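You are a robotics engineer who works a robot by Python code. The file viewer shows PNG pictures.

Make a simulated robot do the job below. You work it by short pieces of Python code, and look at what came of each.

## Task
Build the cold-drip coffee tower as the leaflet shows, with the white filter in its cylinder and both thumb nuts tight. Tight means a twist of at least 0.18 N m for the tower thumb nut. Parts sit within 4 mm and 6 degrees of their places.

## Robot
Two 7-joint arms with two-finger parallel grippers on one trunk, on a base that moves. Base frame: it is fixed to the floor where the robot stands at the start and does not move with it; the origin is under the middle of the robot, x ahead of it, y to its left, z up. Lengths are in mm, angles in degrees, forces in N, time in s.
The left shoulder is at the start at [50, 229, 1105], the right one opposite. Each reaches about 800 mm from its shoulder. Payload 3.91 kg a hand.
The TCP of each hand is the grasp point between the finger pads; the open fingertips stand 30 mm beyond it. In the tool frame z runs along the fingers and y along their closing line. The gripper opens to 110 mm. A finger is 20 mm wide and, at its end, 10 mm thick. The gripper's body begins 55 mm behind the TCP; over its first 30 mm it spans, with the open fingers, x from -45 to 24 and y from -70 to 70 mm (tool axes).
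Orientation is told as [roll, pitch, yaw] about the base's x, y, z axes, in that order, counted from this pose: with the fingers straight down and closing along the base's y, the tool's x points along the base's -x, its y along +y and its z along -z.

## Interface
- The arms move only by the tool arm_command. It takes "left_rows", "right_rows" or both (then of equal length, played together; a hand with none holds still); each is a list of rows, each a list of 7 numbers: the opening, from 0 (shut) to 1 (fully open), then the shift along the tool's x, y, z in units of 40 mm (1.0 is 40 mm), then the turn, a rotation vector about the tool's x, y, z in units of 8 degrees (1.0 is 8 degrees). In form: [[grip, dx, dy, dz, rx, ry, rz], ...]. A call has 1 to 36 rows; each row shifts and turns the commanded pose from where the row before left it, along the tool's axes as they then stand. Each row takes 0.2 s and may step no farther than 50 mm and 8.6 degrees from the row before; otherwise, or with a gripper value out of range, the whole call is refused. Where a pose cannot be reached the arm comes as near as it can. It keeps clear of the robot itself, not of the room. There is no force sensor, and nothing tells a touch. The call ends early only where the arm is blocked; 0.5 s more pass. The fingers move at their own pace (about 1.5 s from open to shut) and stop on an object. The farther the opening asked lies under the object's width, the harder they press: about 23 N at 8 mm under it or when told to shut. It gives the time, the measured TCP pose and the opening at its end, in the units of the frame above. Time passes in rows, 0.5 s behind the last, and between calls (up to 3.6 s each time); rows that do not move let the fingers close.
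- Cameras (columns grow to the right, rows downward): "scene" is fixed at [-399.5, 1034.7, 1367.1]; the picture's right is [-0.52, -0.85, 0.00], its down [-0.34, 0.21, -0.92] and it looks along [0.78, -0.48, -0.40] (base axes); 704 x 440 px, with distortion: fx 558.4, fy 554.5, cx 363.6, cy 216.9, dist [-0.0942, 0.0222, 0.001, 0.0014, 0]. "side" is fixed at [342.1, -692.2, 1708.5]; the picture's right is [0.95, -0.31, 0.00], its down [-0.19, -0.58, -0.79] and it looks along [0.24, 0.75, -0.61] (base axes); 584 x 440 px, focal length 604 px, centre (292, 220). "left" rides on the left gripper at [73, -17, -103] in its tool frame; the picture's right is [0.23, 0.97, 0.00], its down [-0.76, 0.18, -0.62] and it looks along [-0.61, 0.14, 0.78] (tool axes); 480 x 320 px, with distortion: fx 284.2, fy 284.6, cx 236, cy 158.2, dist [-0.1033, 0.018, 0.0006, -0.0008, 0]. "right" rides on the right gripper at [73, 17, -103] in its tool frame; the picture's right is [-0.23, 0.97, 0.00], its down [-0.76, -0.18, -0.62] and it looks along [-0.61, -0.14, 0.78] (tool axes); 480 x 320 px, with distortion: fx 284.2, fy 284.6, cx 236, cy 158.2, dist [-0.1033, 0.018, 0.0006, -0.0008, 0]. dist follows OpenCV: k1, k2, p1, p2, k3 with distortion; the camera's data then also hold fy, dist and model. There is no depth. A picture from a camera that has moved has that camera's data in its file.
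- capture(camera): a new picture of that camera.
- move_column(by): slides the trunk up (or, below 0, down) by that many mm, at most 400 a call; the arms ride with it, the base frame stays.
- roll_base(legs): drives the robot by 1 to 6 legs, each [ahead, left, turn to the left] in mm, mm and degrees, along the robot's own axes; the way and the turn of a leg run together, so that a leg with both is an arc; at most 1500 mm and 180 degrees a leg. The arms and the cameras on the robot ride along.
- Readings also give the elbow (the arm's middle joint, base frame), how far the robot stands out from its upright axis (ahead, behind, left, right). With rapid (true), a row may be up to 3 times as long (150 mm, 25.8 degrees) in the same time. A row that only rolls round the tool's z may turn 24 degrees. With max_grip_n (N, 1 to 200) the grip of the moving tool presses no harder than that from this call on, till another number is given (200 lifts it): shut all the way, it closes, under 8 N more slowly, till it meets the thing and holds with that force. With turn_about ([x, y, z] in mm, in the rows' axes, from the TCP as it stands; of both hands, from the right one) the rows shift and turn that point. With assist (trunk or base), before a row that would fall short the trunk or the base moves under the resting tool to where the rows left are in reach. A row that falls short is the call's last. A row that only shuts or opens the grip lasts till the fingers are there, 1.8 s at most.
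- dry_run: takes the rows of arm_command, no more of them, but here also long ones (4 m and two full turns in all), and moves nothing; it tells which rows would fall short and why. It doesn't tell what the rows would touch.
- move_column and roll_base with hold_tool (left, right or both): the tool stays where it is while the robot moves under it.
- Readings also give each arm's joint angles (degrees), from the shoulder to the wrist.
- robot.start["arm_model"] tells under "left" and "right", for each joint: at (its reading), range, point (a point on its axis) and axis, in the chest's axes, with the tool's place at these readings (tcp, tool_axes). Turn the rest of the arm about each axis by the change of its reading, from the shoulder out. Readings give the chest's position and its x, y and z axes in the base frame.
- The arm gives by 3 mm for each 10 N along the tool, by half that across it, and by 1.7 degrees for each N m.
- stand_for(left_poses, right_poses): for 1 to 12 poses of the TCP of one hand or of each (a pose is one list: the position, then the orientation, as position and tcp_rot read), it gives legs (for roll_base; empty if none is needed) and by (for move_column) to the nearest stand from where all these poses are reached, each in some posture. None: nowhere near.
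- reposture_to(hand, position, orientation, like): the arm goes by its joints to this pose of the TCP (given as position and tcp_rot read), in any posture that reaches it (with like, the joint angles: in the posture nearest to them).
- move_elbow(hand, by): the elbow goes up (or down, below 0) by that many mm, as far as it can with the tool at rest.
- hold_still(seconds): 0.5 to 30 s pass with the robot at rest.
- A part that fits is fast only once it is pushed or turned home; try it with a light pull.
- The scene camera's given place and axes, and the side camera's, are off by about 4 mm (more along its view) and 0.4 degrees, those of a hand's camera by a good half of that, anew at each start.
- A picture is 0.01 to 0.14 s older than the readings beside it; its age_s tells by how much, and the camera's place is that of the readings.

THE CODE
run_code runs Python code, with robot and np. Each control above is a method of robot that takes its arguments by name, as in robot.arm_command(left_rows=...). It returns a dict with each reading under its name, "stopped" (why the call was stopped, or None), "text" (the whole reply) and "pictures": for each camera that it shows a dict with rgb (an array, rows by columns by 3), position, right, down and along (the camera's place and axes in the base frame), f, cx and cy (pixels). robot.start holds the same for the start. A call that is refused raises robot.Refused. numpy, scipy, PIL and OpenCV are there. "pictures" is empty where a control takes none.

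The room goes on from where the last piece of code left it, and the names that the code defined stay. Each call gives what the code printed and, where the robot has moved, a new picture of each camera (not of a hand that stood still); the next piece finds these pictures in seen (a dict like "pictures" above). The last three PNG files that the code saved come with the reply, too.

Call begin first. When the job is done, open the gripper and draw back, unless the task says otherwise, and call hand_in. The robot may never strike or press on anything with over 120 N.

Request:
begin()

```text
The code runs in /workdir/runs/start0.
time_s: 0.0
left_position: [406.3, 433.3, 1064.1]
left_tcp_rot: [0.0, 0.0, 0.2]
left_finger_gap: 110.0
left_joint angles: [-18.3, 116.3, 25.4, 96.7, 115.2, -91.8, 17.1]
left_elbow: [113.0, 503.7, 1235.9]
right_position: [479.1, -24.9, 1074.1]
right_tcp_rot: [0.0, 0.0, 0.0]
right_finger_gap: 110.1
right_joint angles: [99.7, 12.4, -74.1, 77.1, -84.3, 109.5, -113.0]
right_elbow: [351.6, -278.0, 1162.7]
trunk travel left (down, up): [-325.0, 178.0]
robot x, y, heading: [-0.7, 3.4, -0.1]
stands out: [525.0, 295.0, 571.0, 345.0]
chest position: [0.7, -0.5, 1104.0]
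chest axes: [[1.0, 0.0, 0.0], [0.0, 1.0, 0.0], [0.0, 0.0, 1.0]]
at 0 s; pictures: scene, right, left, side
```

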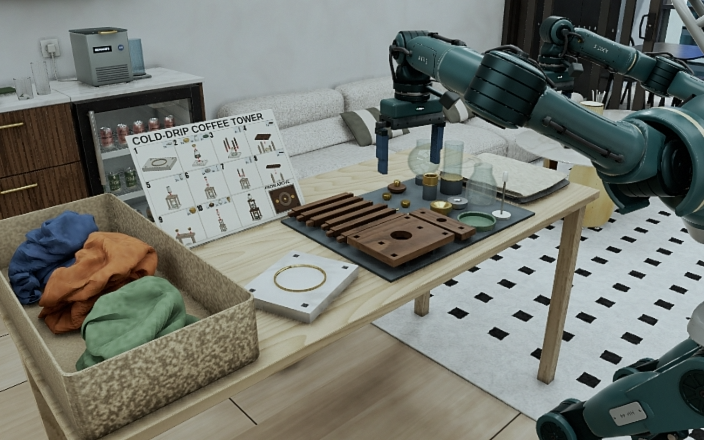

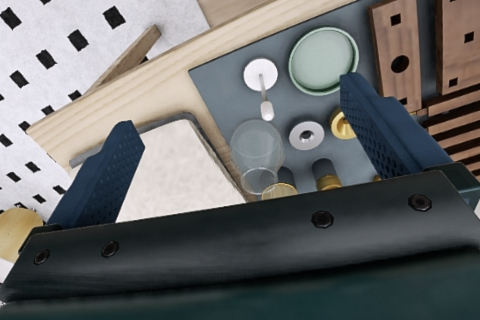

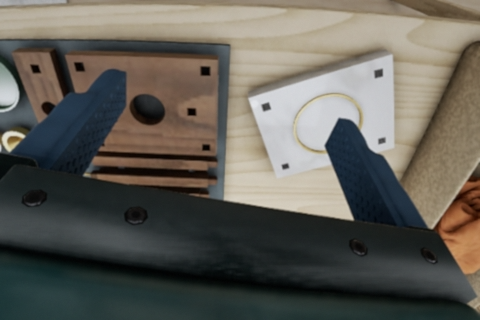

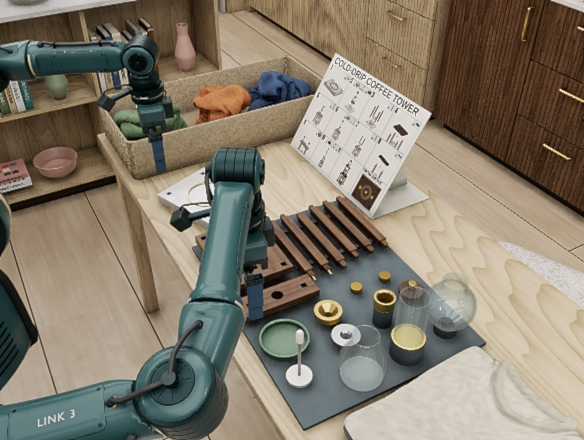

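```python
import json, cv2, os
from PIL import Image
s=robot.start
for k,v in s.items():
    if k!='pictures': print(k, v)
for k,p in s['pictures'].items():
    print(k,{a:(b if a!='rgb' else b.shape) for a,b in p.items()})
im=Image.fromarray(s['pictures']['scene']['rgb']).crop((120,90,560,340)).resize((1760,1000),Image.LANCZOS); im.save('a.png')
im=Image.fromarray(s['pictures']['side']['rgb']).crop((140,40,500,440)).resize((1260,1400),Image.LANCZOS); im.save('b.png')
print(os.listdir('.'))
```

```text
stopped None
text time_s: 0.0
left_position: [406.3, 433.3, 1064.1]
left_tcp_rot: [0.0, 0.0, 0.2]
left_finger_gap: 110.0
left_joint angles: [-18.3, 116.3, 25.4, 96.7, 115.2, -91.8, 17.1]
left_elbow: [113.0, 503.7, 1235.9]
right_position: [479.1, -24.9, 1074.1]
right_tcp_rot: [0.0, 0.0, 0.0]
right_finger_gap: 110.1
right_joint angles: [99.7, 12.4, -74.1, 77.1, -84.3, 109.5, -113.0]
right_elbow: [351.6, -278.0, 1162.7]
trunk travel left (down, up): [-325.0, 178.0]
robot x, y, heading: [-0.7, 3.4, -0.1]
stands out: [525.0, 295.0, 571.0, 345.0]
chest position: [0.7, -0.5, 1104.0]
chest axes: [[1.0, 0.0, 0.0], [0.0, 1.0, 0.0], [0.0, 0.0, 1.0]]
time_s 0.0
left_position [406.3, 433.3, 1064.1]
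left_tcp_rot [0.0, 0.0, 0.2]
left_finger_gap 110.0
left_joint angles [-18.3, 116.3, 25.4, 96.7, 115.2, -91.8, 17.1]
left_elbow [113.0, 503.7, 1235.9]
right_position [479.1, -24.9, 1074.1]
right_tcp_rot [0.0, 0.0, 0.0]
right_finger_gap 110.1
right_joint angles [99.7, 12.4, -74.1, 77.1, -84.3, 109.5, -113.0]
right_elbow [351.6, -278.0, 1162.7]
trunk travel left (down, up) [-325.0, 178.0]
robot x, y, heading [-0.7, 3.4, -0.1]
stands out [525.0, 295.0, 571.0, 345.0]
chest position [0.7, -0.5, 1104.0]
chest axes [[1.0, 0.0, 0.0], [0.0, 1.0, 0.0], [0.0, 0.0, 1.0]]
arm_model {'left': {'at': [-18.33, 116.25, 25.37, 96.72, 115.23, -91.76, 17.11], 'range': [[-66.0, 170.0], [-23.0, 147.0], [-147.0, 147.0], [2.0, 144.0], [-164.0, 164.0], [-115.0, 115.0], [-172.0, 172.0]], 'point': [[50.0, 164.6, 0.0], [50.0, 229.0, 0.0], [62.9, 312.4, 39.0], [112.7, 503.2, 131.8], [209.5, 492.5, 143.3], [404.4, 432.7, 149.5], [404.4, 432.7, 94.5]], 'axis': [[0.0, -1.0, 0.0], [0.9492, 0.0, -0.3145], [-0.1391, -0.8969, -0.4198], [0.1518, 0.3996, -0.904], [-0.9556, 0.2932, -0.0309], [-0.2933, -0.956, -0.0004], [-0.0003, -0.0003, 1.0]], 'slides': [False, False, False, False, False, False, False], 'tcp': [404.5, 432.7, -40.5], 'tool_axes': [[-1.0, -0.001, -0.0003], [-0.001, 1.0, 0.0003], [0.0003, 0.0003, -1.0]]}, 'right': {'at': [99.73, 12.39, -74.07, 77.13, -84.35, 109.53, -112.95], 'range': [[-66.0, 170.0], [-23.0, 147.0], [-147.0, 147.0], [2.0, 144.0], [-164.0, 164.0], [-115.0, 115.0], [-172.0, 172.0]], 'point': [[50.0, -164.6, 0.0], [50.0, -229.0, 0.0], [139.5, -249.0, 15.4], [351.6, -276.8, 57.3], [404.9, -201.8, 91.2], [479.9, -24.8, 159.5], [479.9, -24.8, 104.5]], 'axis': [[0.0, -1.0, 0.0], [0.169, 0.0, -0.9856], [0.9626, -0.2146, 0.1651], [-0.2206, -0.268, 0.9378], [0.3676, 0.8678, 0.3345], [-0.9208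, 0.3901, 0.0], [0.0001, 0.0001, -1.0]], 'slides': [False, False, False, False, False, False, False], 'tcp': [479.9, -24.8, -30.5], 'tool_axes': [[-1.0, 0.0001, -0.0001], [0.0001, 1.0, 0.0001], [0.0001, 0.0001, -1.0]]}}
scene {'position': array([-399.5, 1034.7, 1367.1]), 'right': array([-0.5229, -0.8524,  0.    ]), 'down': array([-0.341 ,  0.2092, -0.9165]), 'along': array([ 0.7812, -0.4792, -0.4001]), 'f': 558.4, 'cx': 363.6, 'cy': 216.9, 'fy': 554.5, 'dist': array([-0.0942,  0.0222,  0.001 ,  0.0014,  0.    ]), 'model': 'radial', 'age_s': 0.101, 'rgb': (440, 704, 3)}
right {'position': array([ 405.5,   -8.4, 1177.6]), 'right': array([ 2.281e-01,  9.736e-01, -9.000e-04]), 'down': array([ 0.7613, -0.1778,  0.6235]), 'along': array([ 0.6069, -0.1429, -0.7818]), 'f': 284.2, 'cx': 236.0, 'cy': 158.2, 'fy': 284.6, 'dist': array([-0.1033,  0.018 ,  0.0006, -0.0008,  0.    ]), 'model': 'radial', 'age_s': 0.073, 'rgb': (320, 480, 3)}
left {'position': array([ 332.8,  414.5, 1166.7]), 'right': array([-0.2286,  0.9735, -0.0015]), 'down': array([0.7611, 0.1797, 0.6233]), 'along': array([ 0.6071,  0.1415, -0.782 ]), 'f': 284.2, 'cx': 236.0, 'cy': 158.2, 'fy': 284.6, 'dist': array([-0.1033,  0.018 ,  0.0006, -0.0008,  0.    ]), 'model': 'radial', 'age_s': 0.096, 'rgb': (320, 480, 3)}
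side {'position': array([ 342.1, -692.2, 1708.5]), 'right': array([ 0.9517, -0.3072,  0.    ]), 'down': array([-0.1884, -0.5836, -0.7899]), 'along': array([ 0.2426,  0.7517, -0.6132]), 'f': 604.4, 'cx': 292.0, 'cy': 220.0, 'age_s': 0.084, 'rgb': (440, 584, 3)}
['now.json', '.link', '.new', 'a.png', '.mark', '.shown', 'printed.txt', 'pics', 'b.png']
at 0 s; pictures: a.png, b.png
```

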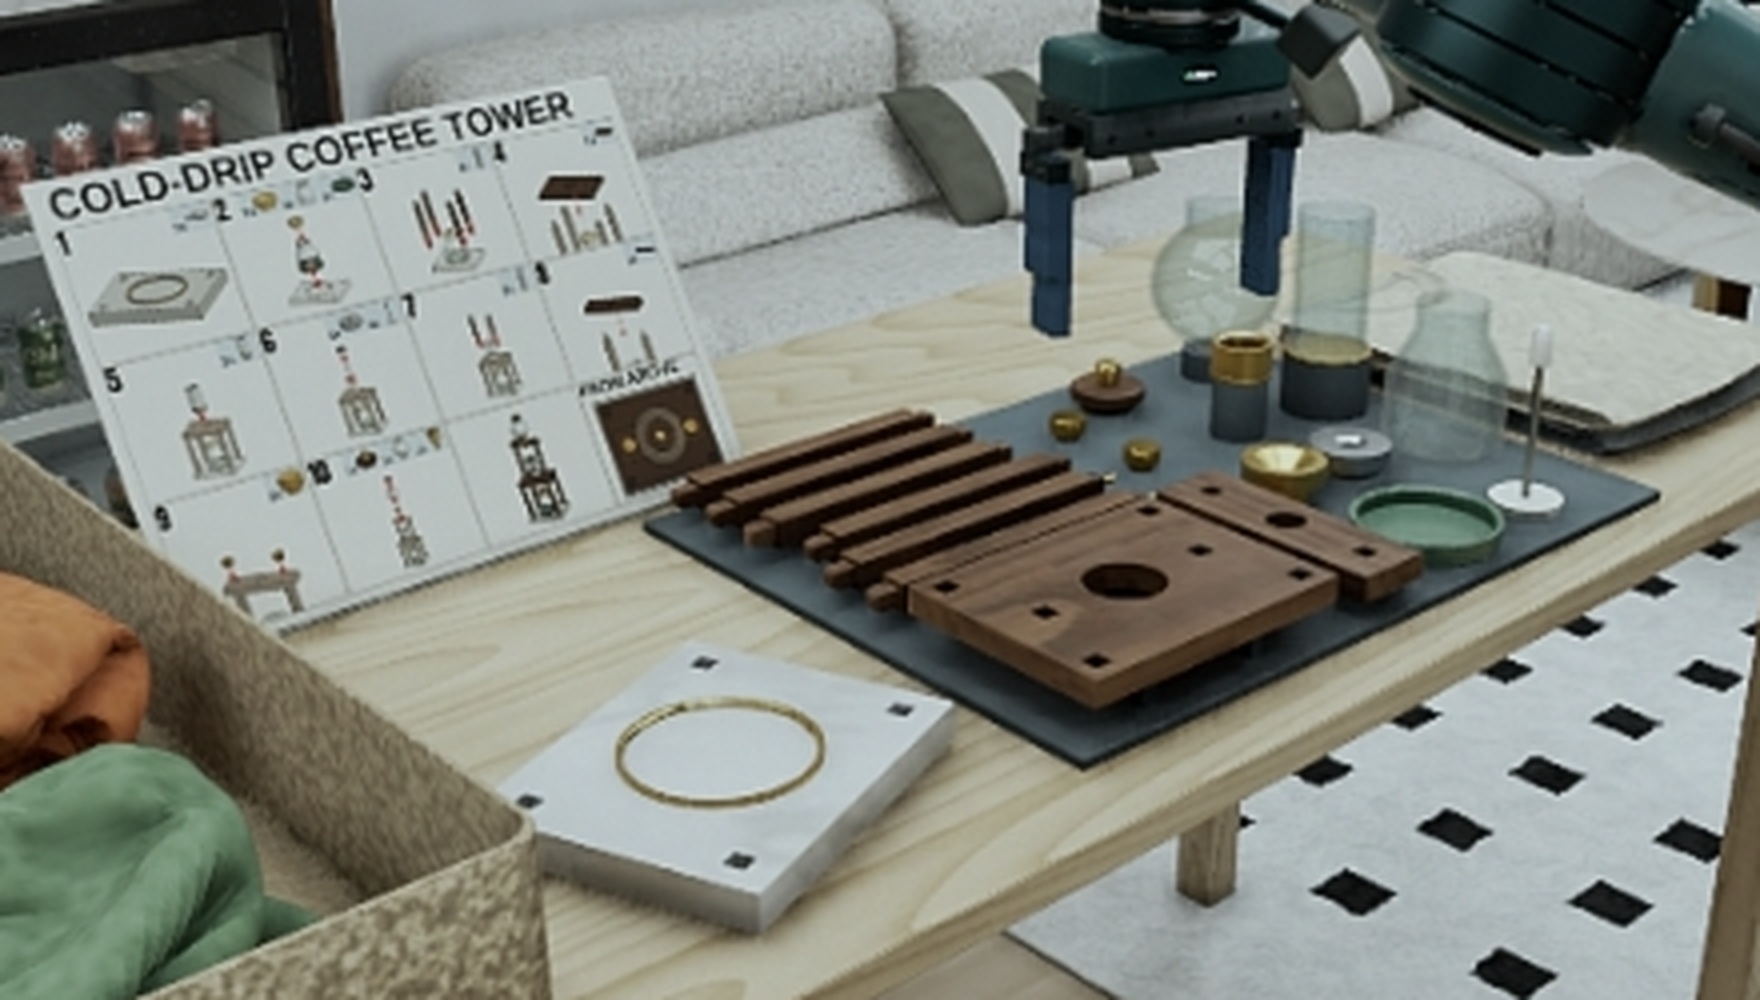

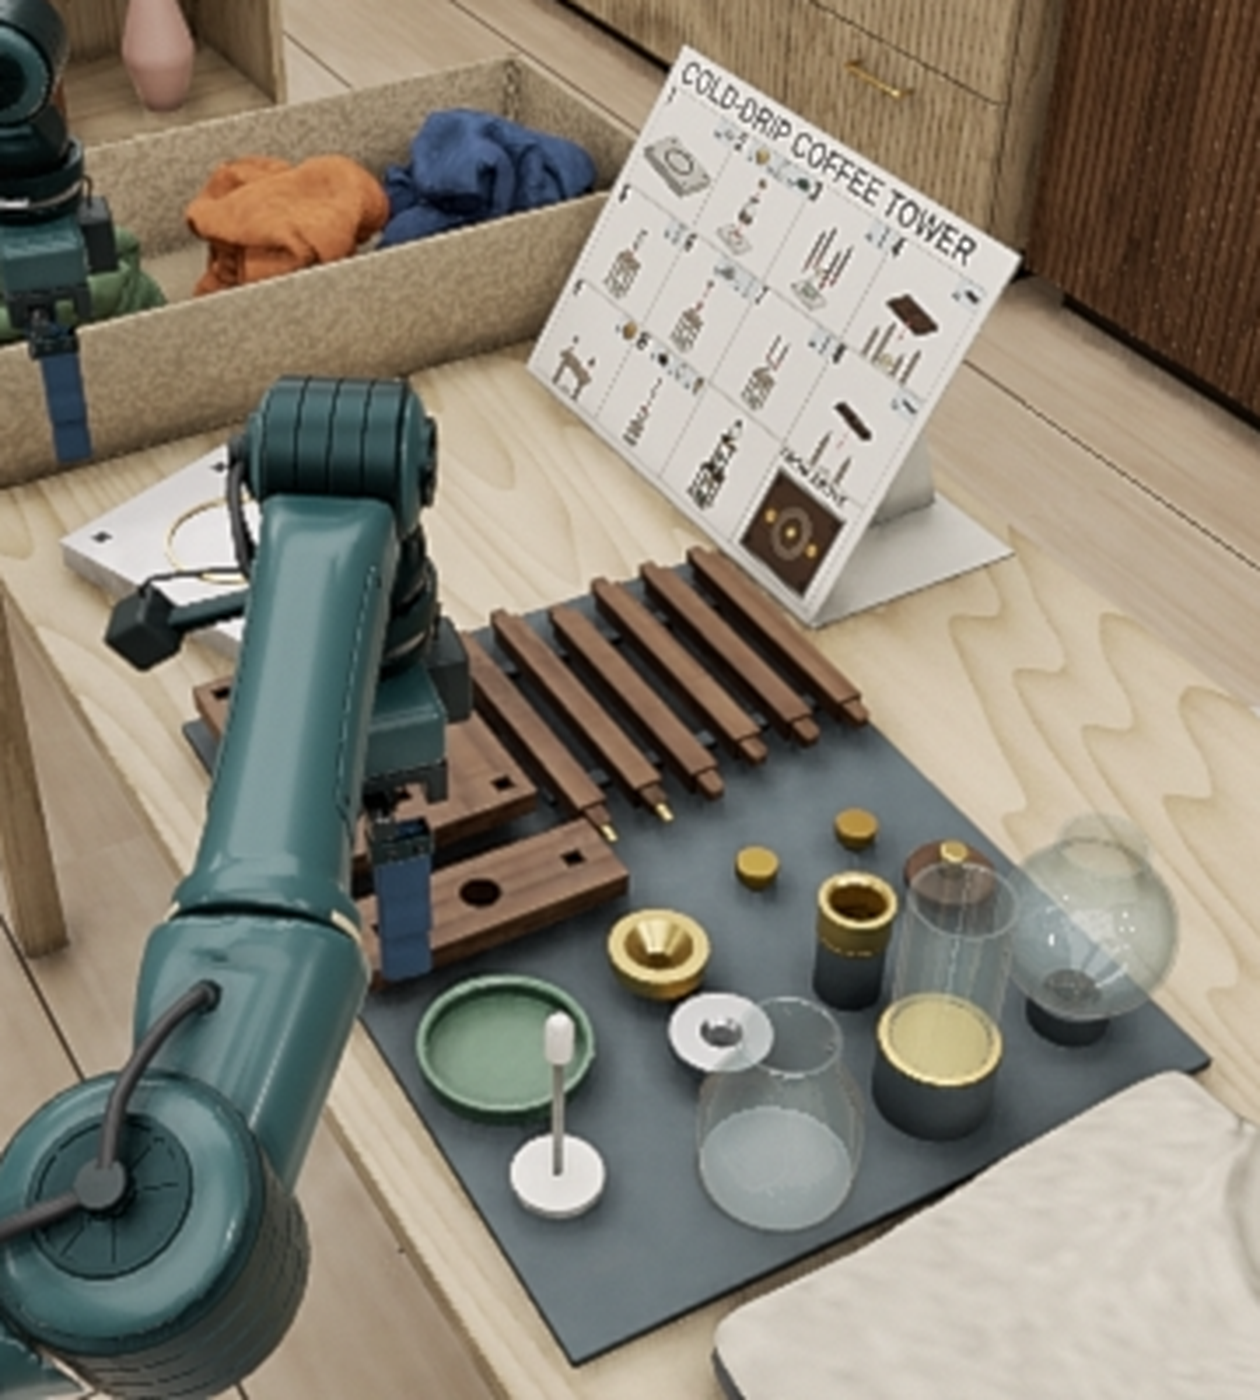

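```python
lib = r'''
import numpy as np, cv2, time
from PIL import Image, ImageDraw
from scipy.spatial.transform import Rotation as Rot
from scipy.optimize import least_squares
np.set_printoptions(precision=2, suppress=True, linewidth=160)
R0=np.diag([-1.,1.,-1.])
def rpy2R(r): return Rot.from_euler('xyz',r,degrees=True).as_matrix()@R0
def R2rpy(R): return Rot.from_matrix(R@R0.T).as_euler('xyz',degrees=True)
def unit(v): v=np.array(v,float); return v/np.linalg.norm(v)
def rotv(axis,deg): return Rot.from_rotvec(unit(axis)*np.radians(deg)).as_matrix()
def Rz(d): return rotv([0,0,1],d)
def Rzy(z,y):
    z=unit(z); y=np.array(y,float); y=unit(y-z*(y@z)); return np.c_[np.cross(y,z),y,z]
def Rzx(z,x):
    z=unit(z); x=np.array(x,float); x=unit(x-z*(x@z)); return np.c_[x,np.cross(z,x),z]
def camK(c): return np.array([[c['f'],0,c['cx']],[0,c.get('fy',c['f']),c['cy']],[0,0,1.]])
def camD(c): return np.array(c.get('dist',np.zeros(5)),float)
def camR(c):
    M=np.c_[c['right'],c['down'],c['along']]; U,S,V=np.linalg.svd(M); return U@V
def proj(c,P):
    P=np.array(P,float); one=P.ndim==1; P=P.reshape(-1,3)
    q=(P-c['position'])@camR(c); x=q[:,0]/q[:,2]; y=q[:,1]/q[:,2]
    k1,k2,p1,p2,k3=camD(c); r2=x*x+y*y; f=1+k1*r2+k2*r2*r2
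    xd=x*f+2*p1*x*y+p2*(r2+2*x*x); yd=y*f+p1*(r2+2*y*y)+2*p2*x*y
    o=np.c_[c['f']*xd+c['cx'],c.get('fy',c['f'])*yd+c['cy']]
    return o[0] if one else o
def ray(c,uv):
    p=cv2.undistortPointsIter(np.array(uv,float).reshape(1,1,2),camK(c),camD(c),None,None,(3,50,1e-9))[0,0]
    return unit(camR(c)@np.array([p[0],p[1],1.]))
def onz(c,uv,z):
    d=ray(c,uv); return c['position']+d*(z-c['position'][2])/d[2]
def onplane(c,uv,p,n):
    d=ray(c,uv); n=np.array(n,float); return c['position']+d*((np.array(p)-c['position'])@n)/(d@n)
def tri(obs):
    A=np.zeros((3,3)); b=np.zeros(3)
    for c,uv in obs:
        d=ray(c,uv); M=np.eye(3)-np.outer(d,d); A+=M; b+=M@c['position']
    P=np.linalg.solve(A,b)
    r=least_squares(lambda X:np.concatenate([proj(c,X)-np.array(uv) for c,uv in obs]),P)
    return r.x, np.round(r.fun,1)
def zoom(c,box=None,s=3,name='a.png',pts=None,lines=None,grid=True,gain=None):
    rgb=c['rgb'] if isinstance(c,dict) else c
    if gain: rgb=(255*(rgb/255.)**gain).astype(np.uint8)
    H,W=rgb.shape[:2]
    if box is None: box=(0,0,W,H)
    box=[int(round(b)) for b in box]
    im=Image.fromarray(rgb).crop(box); im=im.resize((int(im.width*s),int(im.height*s)),Image.BICUBIC)
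    d=ImageDraw.Draw(im)
    f=lambda u,v:((u-box[0]+.5)*s-.5,(v-box[1]+.5)*s-.5)
    if grid:
        st=10 if s>=5 else (20 if s>=2.5 else 50)
        for u in range((box[0]//st+1)*st,box[2],st):
            x,_=f(u,0); d.line([x,0,x,7],fill=(255,255,0)); d.text((x+2,6),str(u),fill=(255,255,0))
        for v in range((box[1]//st+1)*st,box[3],st):
            _,y=f(0,v); d.line([0,y,7,y],fill=(255,255,0)); d.text((9,y-5),str(v),fill=(255,255,0))
    if pts is not None:
        for p in pts:
            x,y=f(*proj(c,p)) if len(p)==3 else f(*p); d.line([x-4,y,x+4,y],fill=(255,0,0)); d.line([x,y-4,x,y+4],fill=(255,0,0))
    if lines is not None:
        for L in lines:
            q=proj(c,np.array(L)); d.line([f(*p) for p in q],fill=(0,255,0),width=1)
    if name: im.save(name)
    return im
def circ(cen,r,n=48,axis=(0,0,1)):
    a=unit(axis); u=unit(np.cross(a,[1,0,0.] if abs(a[0])<.9 else [0,1.,0])); v=np.cross(a,u)
    t=np.linspace(0,2*np.pi,n+1); return np.array(cen)+r*(np.outer(np.cos(t),u)+np.outer(np.sin(t),v))
'''
open('lib.py','w').write(lib); exec(lib)
P0=s['pictures']; sc=P0['scene']; sd=P0['side']
def A(u,v): return (120+u/4-.5,90+v/4-.5)
def B(u,v): return (140+u/3.5-.5,40+v/3.5-.5)
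for n,a,b in [('leaf TR',A(608,76),B(1020,260)),('leaf TL',A(20,186),B(686,45)),('leaf BR',A(742,470),B(814,617)),('mat near right',A(1660,494),B(576,1362)),('mat near left',A(1085,766),B(184,727)),('filter top',A(1543,327),B(560,1016)),('filter disc',A(1526,494),B(558,1172)),('lid knob',A(1107,363),B(953,851)),('nut1',A(1067,419),B(856,823)),('nut2',A(1142,447),B(757,861)),('valve',A(1242,341),B(857,896)),('cyl top',A(1336,208),B(958,897)),('cyl ring',A(1326,346),B(939,1038)),('funnel',A(1285,459),B(660,945)),('grey',A(1350,442),B(720,1030)),('dish',A(1427,513),B(505,1040)),('carafe top',A(1454,298),B(797,1035)),('globe top',A(1222,200),B(1105,843))]:
    print(n,*tri([(sc,a),(sd,b)]))
```

```text
leaf TR [1058.69  443.25 1022.72] [ 0.3  0.7  0.1 -0.6]
leaf TL [ 973.55  856.48 1025.27] [ 0.2  0.4  0.1 -0.5]
leaf BR [917.36 418.76 765.7 ] [ 0.3  0.4  0.2 -0.5]
mat near right [ 553.78 -109.18  760.81] [ 1.1  0.8  0.6 -0.7]
mat near left [455.1  441.45 762.16] [ 0.3  0.3  0.3 -0.5]
filter top [579.53  -1.85 895.72] [ 0.6  0.6  0.3 -0.5]
filter disc [579.21  -4.18 774.64] [ 1.1  0.9  0.6 -0.8]
lid knob [881.33 132.44 801.29] [ 0.8  0.9  0.4 -0.8]
nut1 [845.37 192.53 781.36] [ 0.6  0.7  0.3 -0.6]
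nut2 [771.21 178.99 782.15] [ 0.6  0.7  0.3 -0.6]
valve [788.65  81.17 838.32] [ 0.5  0.5  0.2 -0.4]
cyl top [797.06  -8.24 920.71] [ 0.9  1.1  0.4 -0.8]
cyl ring [799.49 -10.09 812.5 ] [ 1.1  1.2  0.5 -0.9]
funnel [684.5  121.87 791.23] [ 0.6  0.7  0.4 -0.6]
grey [695.92  53.89 785.42] [ 0.7  0.7  0.4 -0.6]
dish [577.74  87.63 782.34] [ 1.   0.9  0.6 -0.8]
carafe top [697.41 -35.09 876.39] [ 0.7  0.7  0.3 -0.6]
globe top [900.68  16.67 906.24] [ 0.6  0.8  0.3 -0.6]
at 0 s; pictures: none, as the robot has not moved
```

```python
lib2 = r'''
ST={}
def upd(r):
    for k,v in r.items():
        if k not in('pictures','text'): ST[k]=v
    return r
def pose(h): return np.array(ST[h+'_position'],float), rpy2R(ST[h+'_tcp_rot'])
def gap(h): return ST[h+'_finger_gap']
def joints(h): return np.array(ST[h+'_joint angles'])
def mkrows(p0,R0_,way,g,step=30.,astep=7.):
    rows=[]; p=np.array(p0,float); R=R0_.copy()
    for w in way:
        p1=np.array(w[0],float); R1=w[1] if w[1] is not None else R
        st=w[2] if len(w)>2 and w[2] else step
        rv=Rot.from_matrix(R.T@R1).as_rotvec()
        n=max(1,int(np.ceil(max(np.linalg.norm(p1-p)/st,np.degrees(np.linalg.norm(rv))/astep)-1e-9)))
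        dp=(p1-p)/n; dR=Rot.from_rotvec(rv/n).as_matrix()
        for i in range(n):
            rows.append([float(g)]+[float(x) for x in R.T@dp/40]+[float(x) for x in np.degrees(rv/n)/8])
            R=R@dR; p=p+dp
    return rows,p,R
def show(h):
    print(h,'pos',ST[h+'_position'],'rot',ST[h+'_tcp_rot'],'gap',gap(h),'q',ST[h+'_joint angles'],'elb',ST[h+'_elbow'],'t',ST['time_s'])
CAM={'left':(np.array([73,-17,-103.]),np.array([[.23,.97,0],[-.76,.18,-.62],[-.61,.14,.78]]).T),
     'right':(np.array([73,17,-103.]),np.array([[-.23,.97,0],[-.76,-.18,-.62],[-.61,-.14,.78]]).T)}
def lookpose(h,target,dist,d,xhint,uv=(236,85)):
    cp,cR=CAM[h]; v=unit(cR@np.array([(uv[0]-236)/284.2,(uv[1]-158.2)/284.6,1]))
    Ra=Rzx(v,[1,0,0]); Rb=Rzx(d,xhint); R=Rb@Ra.T
    C=np.array(target,float)-unit(d)*dist
    return C-R@cp,R
def fk(h,q,full=False):
    m=robot.start['arm_model'][h]; R=np.eye(3); t=np.zeros(3); pts=[]
    for a,p,ax,qq in zip(m['at'],m['point'],m['axis'],q):
        p=np.array(p); pts.append(R@p+t); Rj=rotv(ax,qq-a); t=R@(p-Rj@p)+t; R=R@Rj
    P=R@np.array(m['tcp'])+t; T=R@np.array(m['tool_axes']).T
    return (P,T,np.array(pts)) if full else (P,T)
def chest():
    return np.array(ST['chest position'],float), np.array(ST['chest axes'],float).T
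def ik(h,p,R,q0,ch=None,w=0.02):
    cp,cR=ch if ch is not None else chest()
    pl=cR.T@(np.array(p)-cp); Rl=cR.T@R
    rg=np.array(robot.start['arm_model'][h]['range']); q0=np.clip(q0,rg[:,0]+2.1,rg[:,1]-2.1)
    def f(q):
        P,T=fk(h,q); return np.r_[P-pl,200*Rot.from_matrix(T@Rl.T).as_rotvec(),w*(q-q0)]
    r=least_squares(f,q0,bounds=(rg[:,0]+2,rg[:,1]-2),max_nfev=60)
    return r.x,np.linalg.norm(r.fun[:6])
'''
open('lib2.py','w').write(lib2); exec(lib2)
upd(robot.start)
TL=np.array([973.5,856.5,1025]);TR=np.array([1058.7,443.3,1023]);BR=np.array([917.4,418.8,766])
lr=TR-TL; ld=BR-TR; ln=unit(np.cross(ld,lr)); print(ln)
cen=TL+lr/2+ld/2
p,R=lookpose('left',cen,330,-ln,[0,0,-1]); print(p,R2rpy(R))
rows,_,_=mkrows(*pose('left'),[(p,R)],1)
r=robot.dry_run(left_rows=rows); print(r)
print(robot.stand_for(left_poses=[list(p)+list(R2rpy(R))]))
```

```text
[-0.85 -0.18  0.49]
[ 780.5   610.02 1017.27] [ -5.7  -37.15  11.8 ]
{'stopped': None, 'text': 'left hand would fall short: row 9, 10, 11, 12, 13, 14 (row 9: joint 1, 2, 5 at its end (1 is at the shoulder); short by 10.0 mm and 1.0 degrees; no clear posture reaches the last pose from here; it does with the base 200.0 mm ahead and 0.0 to the left; with assist the robot looks for a place from which the rows are in reach)', 'left hand would fall short': 'row 9, 10, 11, 12, 13, 14 (row 9: joint 1, 2, 5 at its end (1 is at the shoulder); short by 10.0 mm and 1.0 degrees; no clear posture reaches the last pose from here; it does with the base 200.0 mm ahead and 0.0 to the left; with assist the robot looks for a place from which the rows are in reach)', 'pictures': {}}
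{'stopped': None, 'text': 'legs: [[225.0, 150.0, 0.0]]\nby: 0.0', 'legs': [[225.0, 150.0, 0.0]], 'by': 0.0, 'pictures': {}}
at 0 s; pictures: scene, side
```

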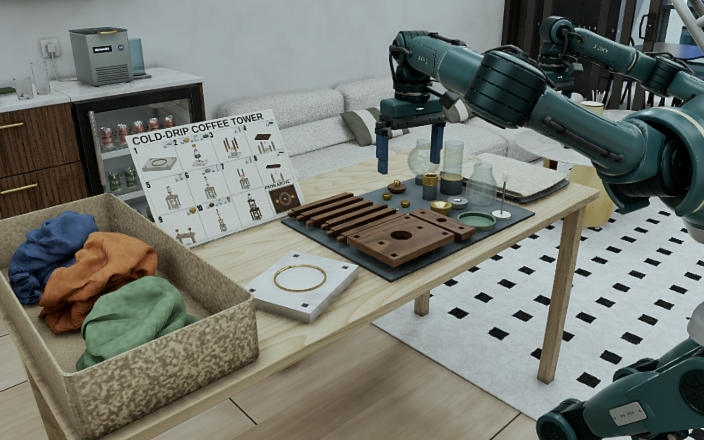

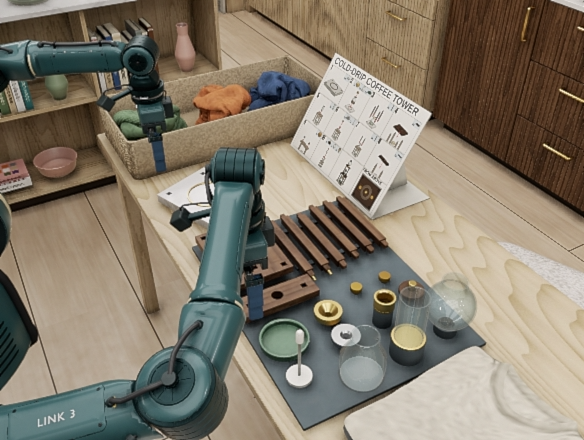

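```python
for uv in [(598,192),(400,299),(260,372),(130,437)]: print('edge',onz(sc,uv,757))
for uv in [(97,134),(130,190),(180,262),(300,437)]: print('edge',onz(sd,uv,757))
print('leg',onz(sc,(546,382),0))
for y in (0,100): print('knee',onplane(sc,(537,425),[0,y,0],[0,1,0]), 'chest',onplane(sc,(598,170),[0,y,0],[0,1,0]),'waist',onplane(sc,(688,325),[0,y,0],[0,1,0]))
print('base corners',[onz(sc,A(*p),785) for p in [(697,642),(955,702),(762,897)]])
print('holes',[onz(sc,A(*p),785) for p in [(705,663),(900,709),(738,860),(528,801)]])
print('basket',[onz(sc,p,z) for p,z in [((254,295),900),((110,193),900),((258,358),757),((68,378),900)]])
print(tri([(sc,(110,193)),(sd,B(516,60))]))
zoom(sc,(450,100,704,440),3,'a.png')
```

```text
edge [ 578.44 -416.83  757.  ]
edge [393.25 461.24 757.  ]
edge [325.33 793.88 757.  ]
edge [ 283.4  1014.89  757.  ]
edge [ 270.66 1081.97  757.  ]
edge [336.96 738.33 757.  ]
edge [417.84 401.66 757.  ]
edge [ 541.12 -121.28  757.  ]
leg [ 618.72 -375.66    0.  ]
knee [350.81   0.   205.72] chest [307.01   0.   981.03] waist [ 36.03   0.   729.55]
knee [278.3  100.   317.96] chest [ 238.73  100.   1018.34] waist [ -6.07 100.   791.17]
base corners [array([658.  , 574.22, 785.  ]), array([518.81, 485.05, 785.  ]), array([401.8 , 660.56, 785.  ])]
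holes [array([631.74, 581.51, 785.  ]), array([527.51, 514.51, 785.  ]), array([436.51, 656.05, 785.  ]), array([540.79, 722.59, 785.  ])]
basket [array([337.65, 786.76, 900.  ]), array([950.35, 914.06, 900.  ]), array([362.43, 782.52, 757.  ]), array([ 268.31, 1070.27,  900.  ])]
(array([840.96, 929.71, 958.98]), array([-4.5, -8.5, -2.8, 12.8]))
at 0 s; pictures: a.png
```

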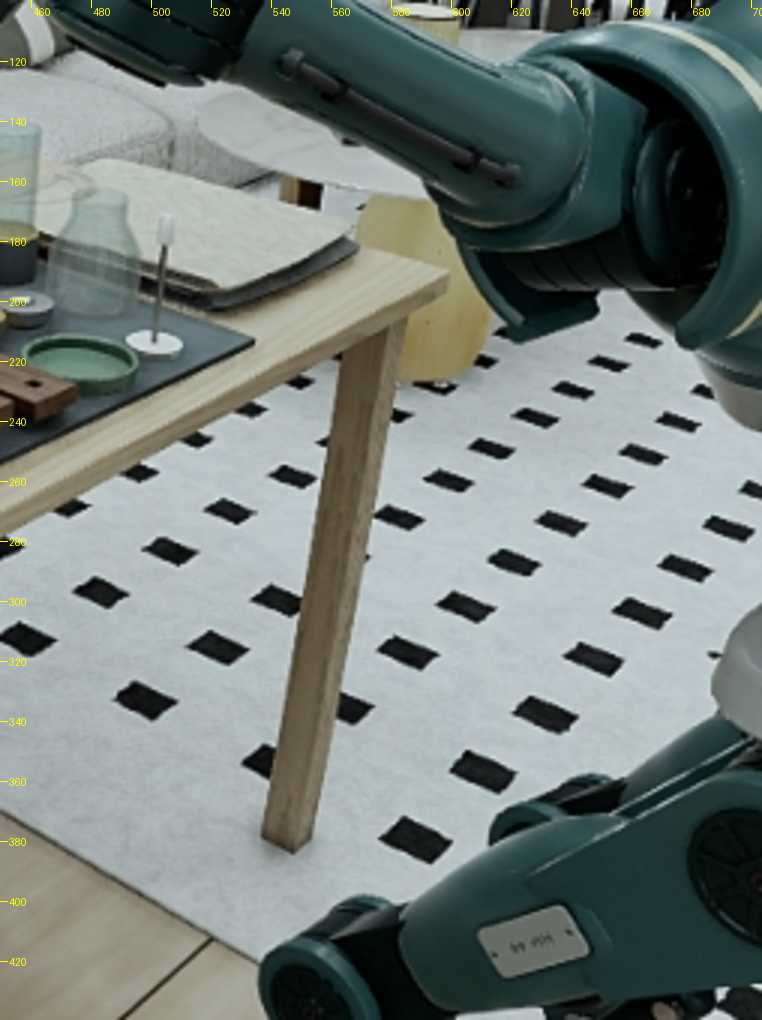

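```python
r=upd(robot.roll_base(legs=[[0,0,12],[235,336,0]])); print(r['text'])
rows,_,_=mkrows(*pose('left'),[(p,R)],1)
r=robot.dry_run(left_rows=rows); print(r['text'])
```

```text
time_s: 4.4
left_position: [469.7, 876.6, 1064.8]
left_tcp_rot: [-0.1, 0.0, 11.6]
left_finger_gap: 110.0
left_joint angles: [-18.3, 116.3, 25.4, 96.7, 115.2, -91.8, 17.1]
left_elbow: [169.0, 889.6, 1237.0]
right_position: [634.2, 443.2, 1074.8]
right_tcp_rot: [0.0, 0.1, 11.4]
right_finger_gap: 110.1
right_joint angles: [99.7, 12.4, -74.1, 77.1, -84.3, 109.5, -113.0]
right_elbow: [562.0, 170.9, 1161.9]
trunk travel left (down, up): [-325.0, 178.0]
robot x, y, heading: [158.9, 371.2, 11.5]
stands out: [525.0, 295.0, 571.0, 345.0]
chest position: [158.8, 371.5, 1105.8]
chest axes: [[0.9802, 0.1978, 0.0002], [-0.1978, 0.9802, 0.0003], [-0.0001, -0.0004, 1.0]]
left hand would fall short: row 12, 13, 14 (row 12: joint 1, 2 at its end (1 is at the shoulder); short by 6.0 mm and 0.0 degrees; another posture of the arm reaches the last pose; with assist the robot looks for a place from which the rows are in reach)
at 4 s; pictures: scene, right, left, side
```

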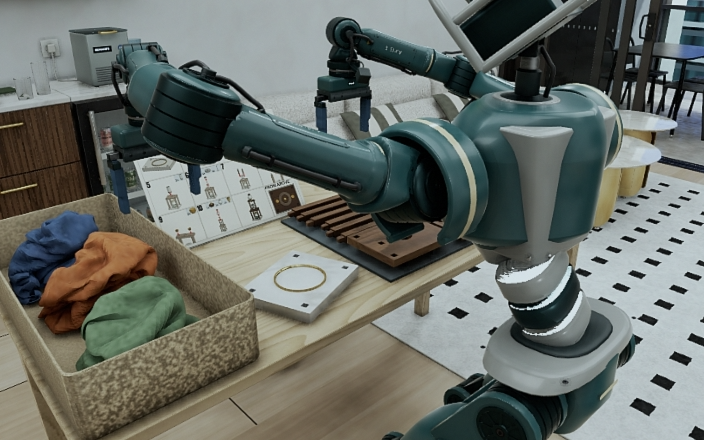

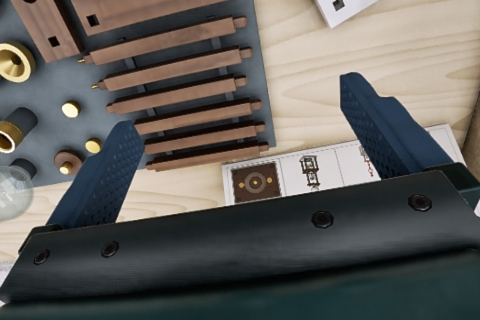

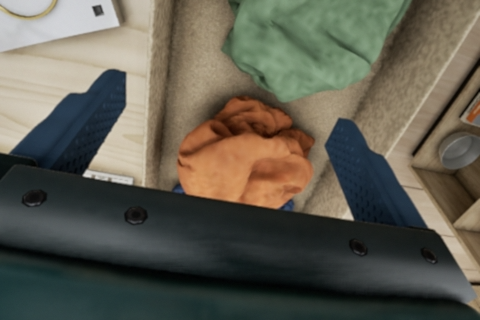

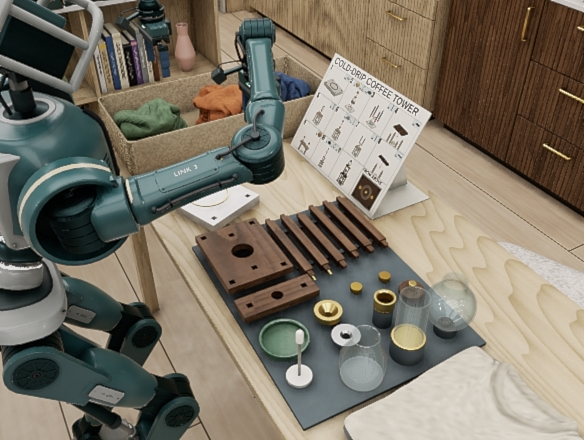

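```python
lib3 = r'''
CMD={'left':None,'right':None}; GR={'left':1.,'right':1.}
PICS=[]
def cmd(h): return CMD[h] if CMD[h] is not None else pose(h)
def go(h,way,g=None,step=30.,astep=7.,check=True,frm=None,quiet=False,**kw):
    if g is None: g=GR[h]
    p0,Ra=frm if frm is not None else cmd(h)
    rows,p1,R1=mkrows(p0,Ra,way,g,step,astep)
    if check:
        t=robot.dry_run(**{h+'_rows':rows[:36]})['text']
        if 'fall short' in t and 'no row' not in t.lower():
            raise RuntimeError('DRY '+t)
    for i in range(0,len(rows),36):
        r=upd(robot.arm_command(**{h+'_rows':rows[i:i+36]},**kw))
        if r['stopped']:
            CMD[h]=None; GR[h]=g; print('STOPPED',r['stopped']); show(h); raise RuntimeError('stopped '+r['text'])
    GR[h]=g; CMD[h]=(p1,R1)
    pm,Rm=pose(h)
    if not quiet: print(h,'at',pm,'err',pm-p1,'roterr',np.degrees(Rot.from_matrix(Rm@R1.T).as_rotvec()),'gap',gap(h))
    return r
def dry(h,way,frm=None):
    rows,_,_=mkrows(*(frm or cmd(h)),way,GR[h]); return robot.dry_run(**{h+'_rows':rows[:36]})['text']
def grip(h,mm,n=1,**kw):
    g=min(1,max(0,mm/110.)); GR[h]=g
    r=upd(robot.arm_command(**{h+'_rows':[[g,0,0,0,0,0,0]]*n},**kw)); print(h,'gap',gap(h),'pos',ST[h+'_position'],r['stopped'] or ''); return r
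def cap(c):
    r=robot.capture(camera=c); p=r['pictures'][c]; p['name']=c
    if c in('left','right'): p['tcp']=pose(c)
    PICS.append(p); return p
'''
open('lib3.py','w').write(lib3); exec(lib3)
p,R=lookpose('right',cen,330,-ln,[0,0,-1]); print(p,R2rpy(R))
print(dry('right',[(p,R)]))
print(dry('right',[(pose('right')[0]+[0,0,10],None)]))
```

```text
[ 783.24  596.92 1017.27] [  5.7  -37.15  11.8 ]
every row is in reach
every row is in reach
at 4 s; pictures: scene, side
```

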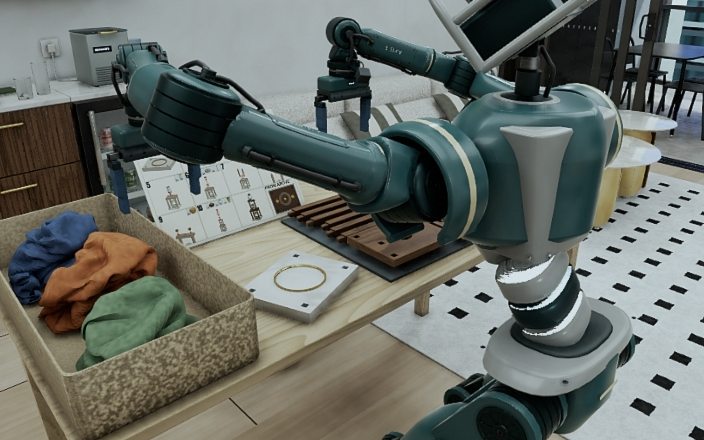

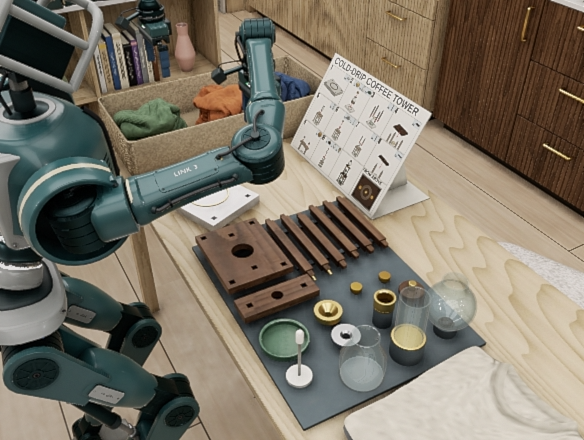

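```python
go('right',[(p,R)]); show('right')
c=cap('right')
def rect(c,O,ex,ey,w,h,s,name='a.png'):
    U,V=np.meshgrid(np.arange(int(w*s))/s,np.arange(int(h*s))/s)
    P=np.array(O)+U[...,None]*np.array(ex)+V[...,None]*np.array(ey)
    q=proj(c,P.reshape(-1,3)).reshape(U.shape+(2,)).astype(np.float32)
    o=cv2.remap(c['rgb'],q[...,0],q[...,1],cv2.INTER_CUBIC)
    if name: Image.fromarray(o).save(name)
    return o
_=rect(c,TL-unit(lr)*10-unit(ld)*10,unit(lr),unit(ld),440,315,3)
```

```text
right at [ 784.2  595.8 1018.1] err [ 0.96 -1.12  0.83] roterr [-0.   -0.36 -0.26] gap 110.1
right pos [784.2, 595.8, 1018.1] rot [5.6, -37.5, 11.6] gap 110.1 q [98.1, -10.7, -92.0, 42.8, -109.6, 66.9, -123.7] elb [531.7, 291.5, 1147.1] t 6.5
at 6 s; pictures: scene, right, side, a.png
```

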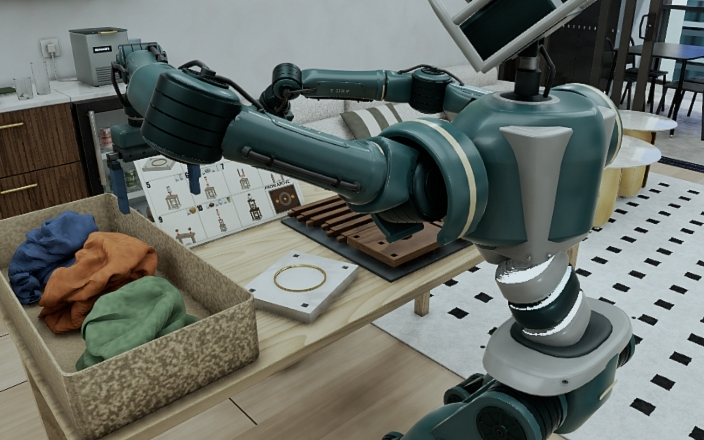

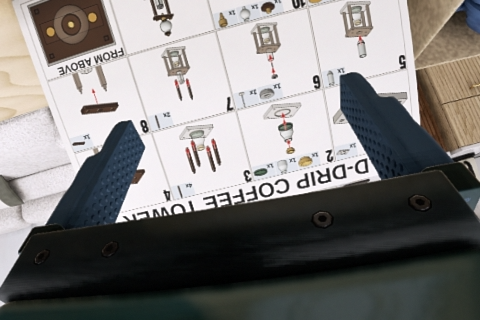

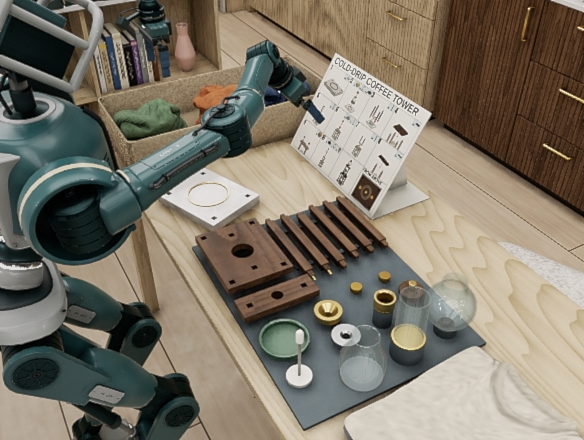

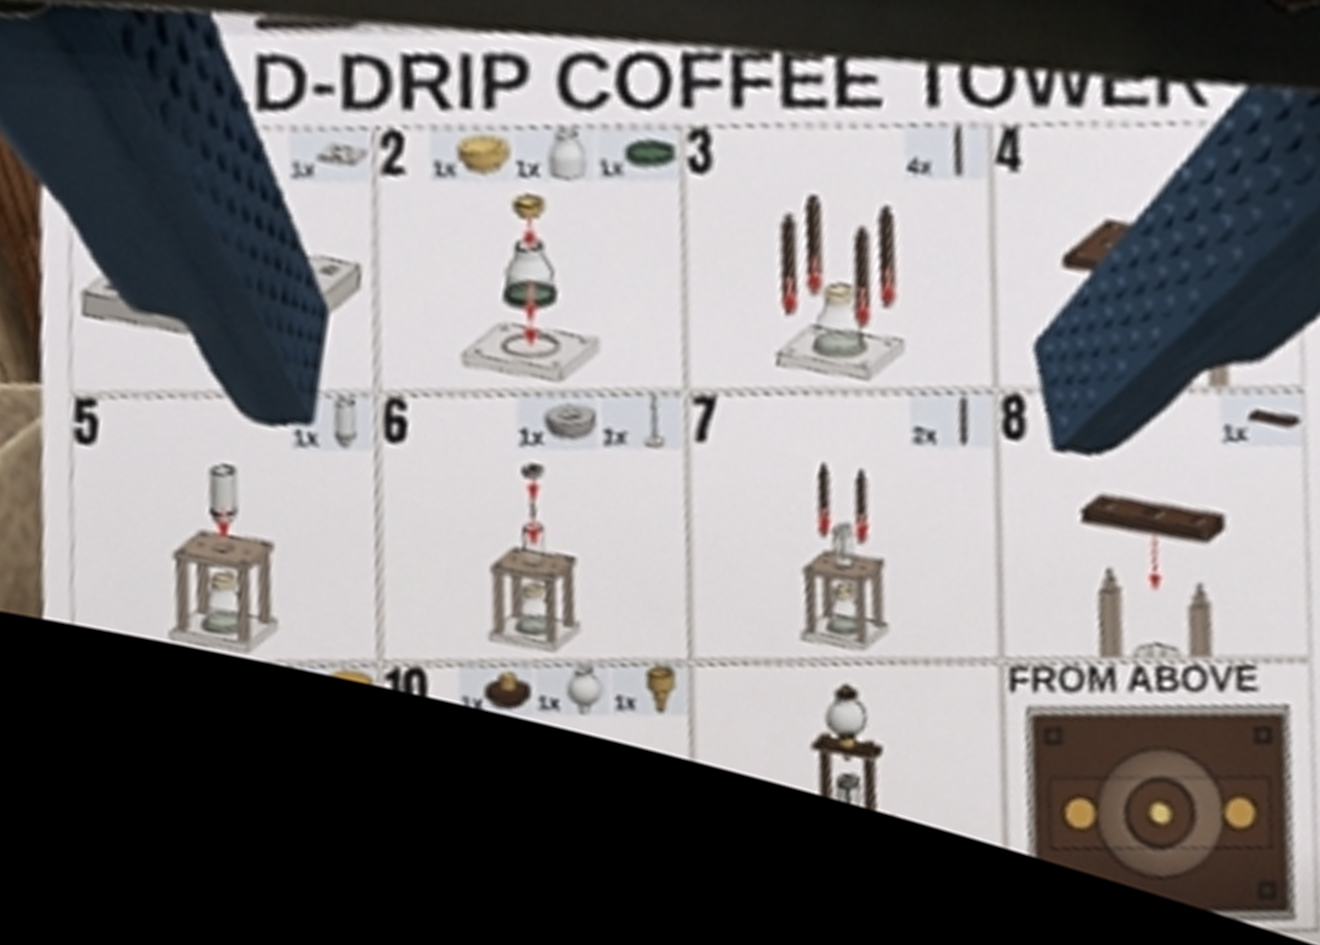

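```python
ex,ey=unit(lr),unit(ld)
def LP(u,v): return TL+ex*(u/3-10)+ey*(v/3-10)
outs=[]
for (u,v) in [(600,260),(600,530),(640,780)]:
    p,R=lookpose('right',LP(u,v),205,-ln,[0,0,-1],uv=(236,100))
    tip=p+R[:,2]*30; print(p,(tip-TL)@ln, dry('right',[(p,R)]))
```

```text
[ 917.48  646.64 1012.16] 52.446530860197925 right hand would fall short: row 2, 3, 4, 5 (row 2: joint 2 at its end (1 is at the shoulder); short by 28.0 mm and 1.0 degrees; no clear posture reaches the last pose from here; it does with the base 200.0 mm ahead and 0.0 to the left; with assist the robot looks for a place from which the rows are in reach)
[874.27 639.15 933.57] 52.446530860197946 right hand would fall short: row 2, 3, 4, 5 (row 2: joint 2 at its end (1 is at the shoulder); short by 13.0 mm and 0.0 degrees; no clear posture reaches the last pose from here; it does with the base 200.0 mm ahead and 0.0 to the left; with assist the robot looks for a place from which the rows are in reach)
[836.95 619.16 860.73] 52.446530860197946 right hand would fall short: row 4, 5, 6 (row 4: joint 2 at its end (1 is at the shoulder); short by 19.0 mm and 0.0 degrees; no clear posture reaches the last pose from here; it does with the base 100.0 mm ahead and 0.0 to the left; with assist the robot looks for a place from which the rows are in reach)
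at 6 s; pictures: scene, side
```

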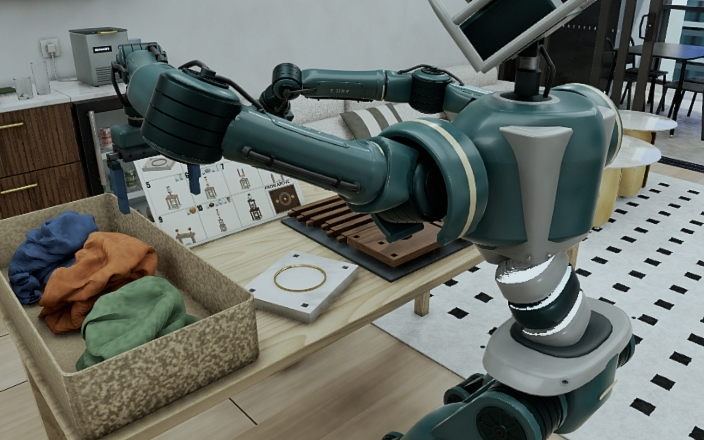

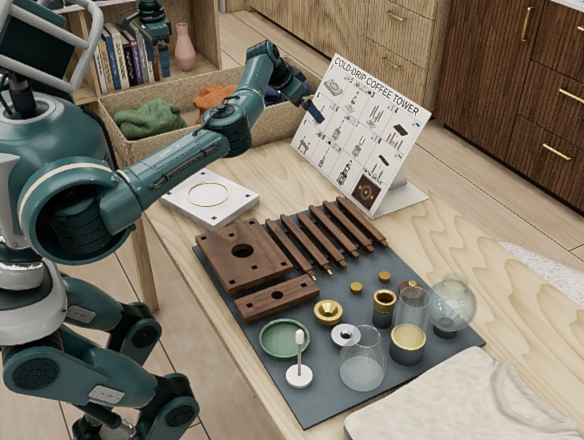

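```python
def base(legs,**kw):
    r=upd(robot.roll_base(legs=legs,**kw)); CMD['left']=CMD['right']=None
    print('base',ST['robot x, y, heading'],r['stopped']); return r
def column(by,**kw):
    r=upd(robot.move_column(by=by,**kw)); CMD['left']=CMD['right']=None
    print('chest',ST['chest position'],r['stopped']); return r
base([[25,190,0]])
outs=[]
for (u,v) in [(600,260),(600,530),(640,780)]:
    p,R=lookpose('right',LP(u,v),205,-ln,[0,0,-1],uv=(236,100))
    go('right',[(p,R)]); c=cap('right')
    outs.append(rect(c,LP(u-260,v-160),ex,ey,175,107,7,None))
for i,o in enumerate(outs): Image.fromarray(o).save('abc'[i]+'.png')
```

```text
base [143.4, 567.1, 11.4] None
Traceback (most recent call last):
  File "code9", line 12, in <module>
    go('right',[(p,R)]); c=cap('right')
    ~~^^^^^^^^^^^^^^^^^
RuntimeError: DRY right hand would fall short: row 6, 7 (row 6: the arm is stretched; short by 26.0 mm and 0.0 degrees; no clear posture reaches the last pose from here; it does with the base 100.0 mm ahead and 0.0 to the left; it does with the tool turned by [8.0, -29.0, -3.0] degrees about the base axes; with assist the robot looks for a place from which the rows are in reach)
at 9 s; pictures: scene, right, left, side
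```

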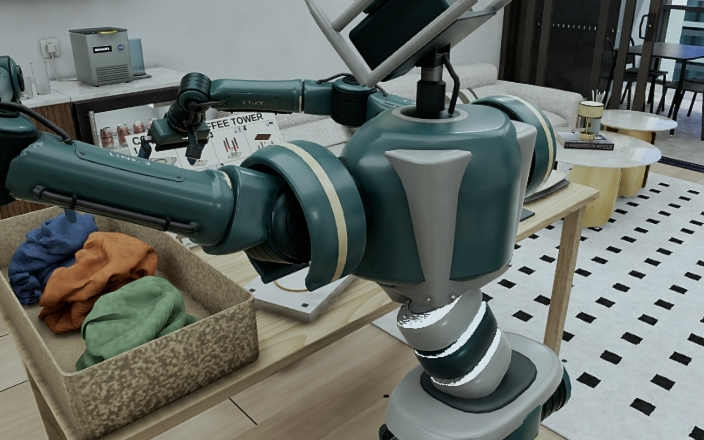

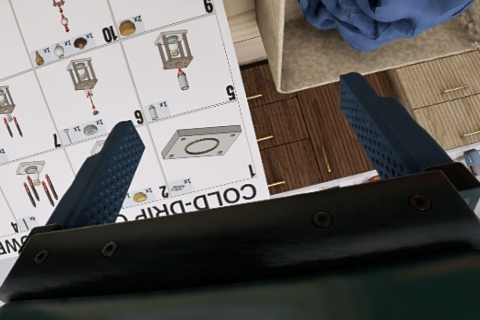

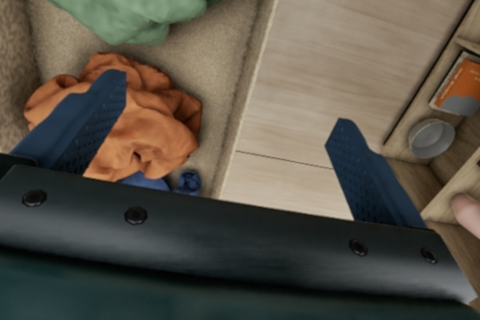

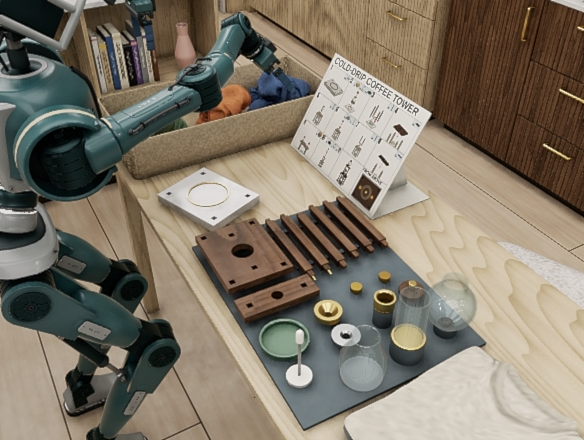

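```python
outs=[]
for (u,v,d,dist) in [(600,260,unit(-ln+[0,0,.3]),225),(600,530,-ln,210),(640,780,-ln,205)]:
    p,R=lookpose('right',LP(u,v),dist,d,[0,0,-1],uv=(236,100))
    go('right',[(p,R)]); c=cap('right')
    outs.append(rect(c,LP(u-260,v-160),ex,ey,175,107,7,None))
for i,o in enumerate(outs): Image.fromarray(o).save('abc'[i]+'.png')
```

```text
right at [884.8 640.7 994.4] err [-0.32  0.82 -1.95] roterr [ 0.28 -0.11  0.02] gap 110.1
right at [870.2 636.8 934. ] err [ 0.21 -1.46 -2.  ] roterr [-0.05 -0.14 -0.15] gap 110.1
right at [835.8 619.1 859.4] err [-1.15 -0.06 -1.33] roterr [ 0.11 -0.1   0.06] gap 110.1
at 13 s; pictures: scene, right, side, a.png, b.png, c.png
```

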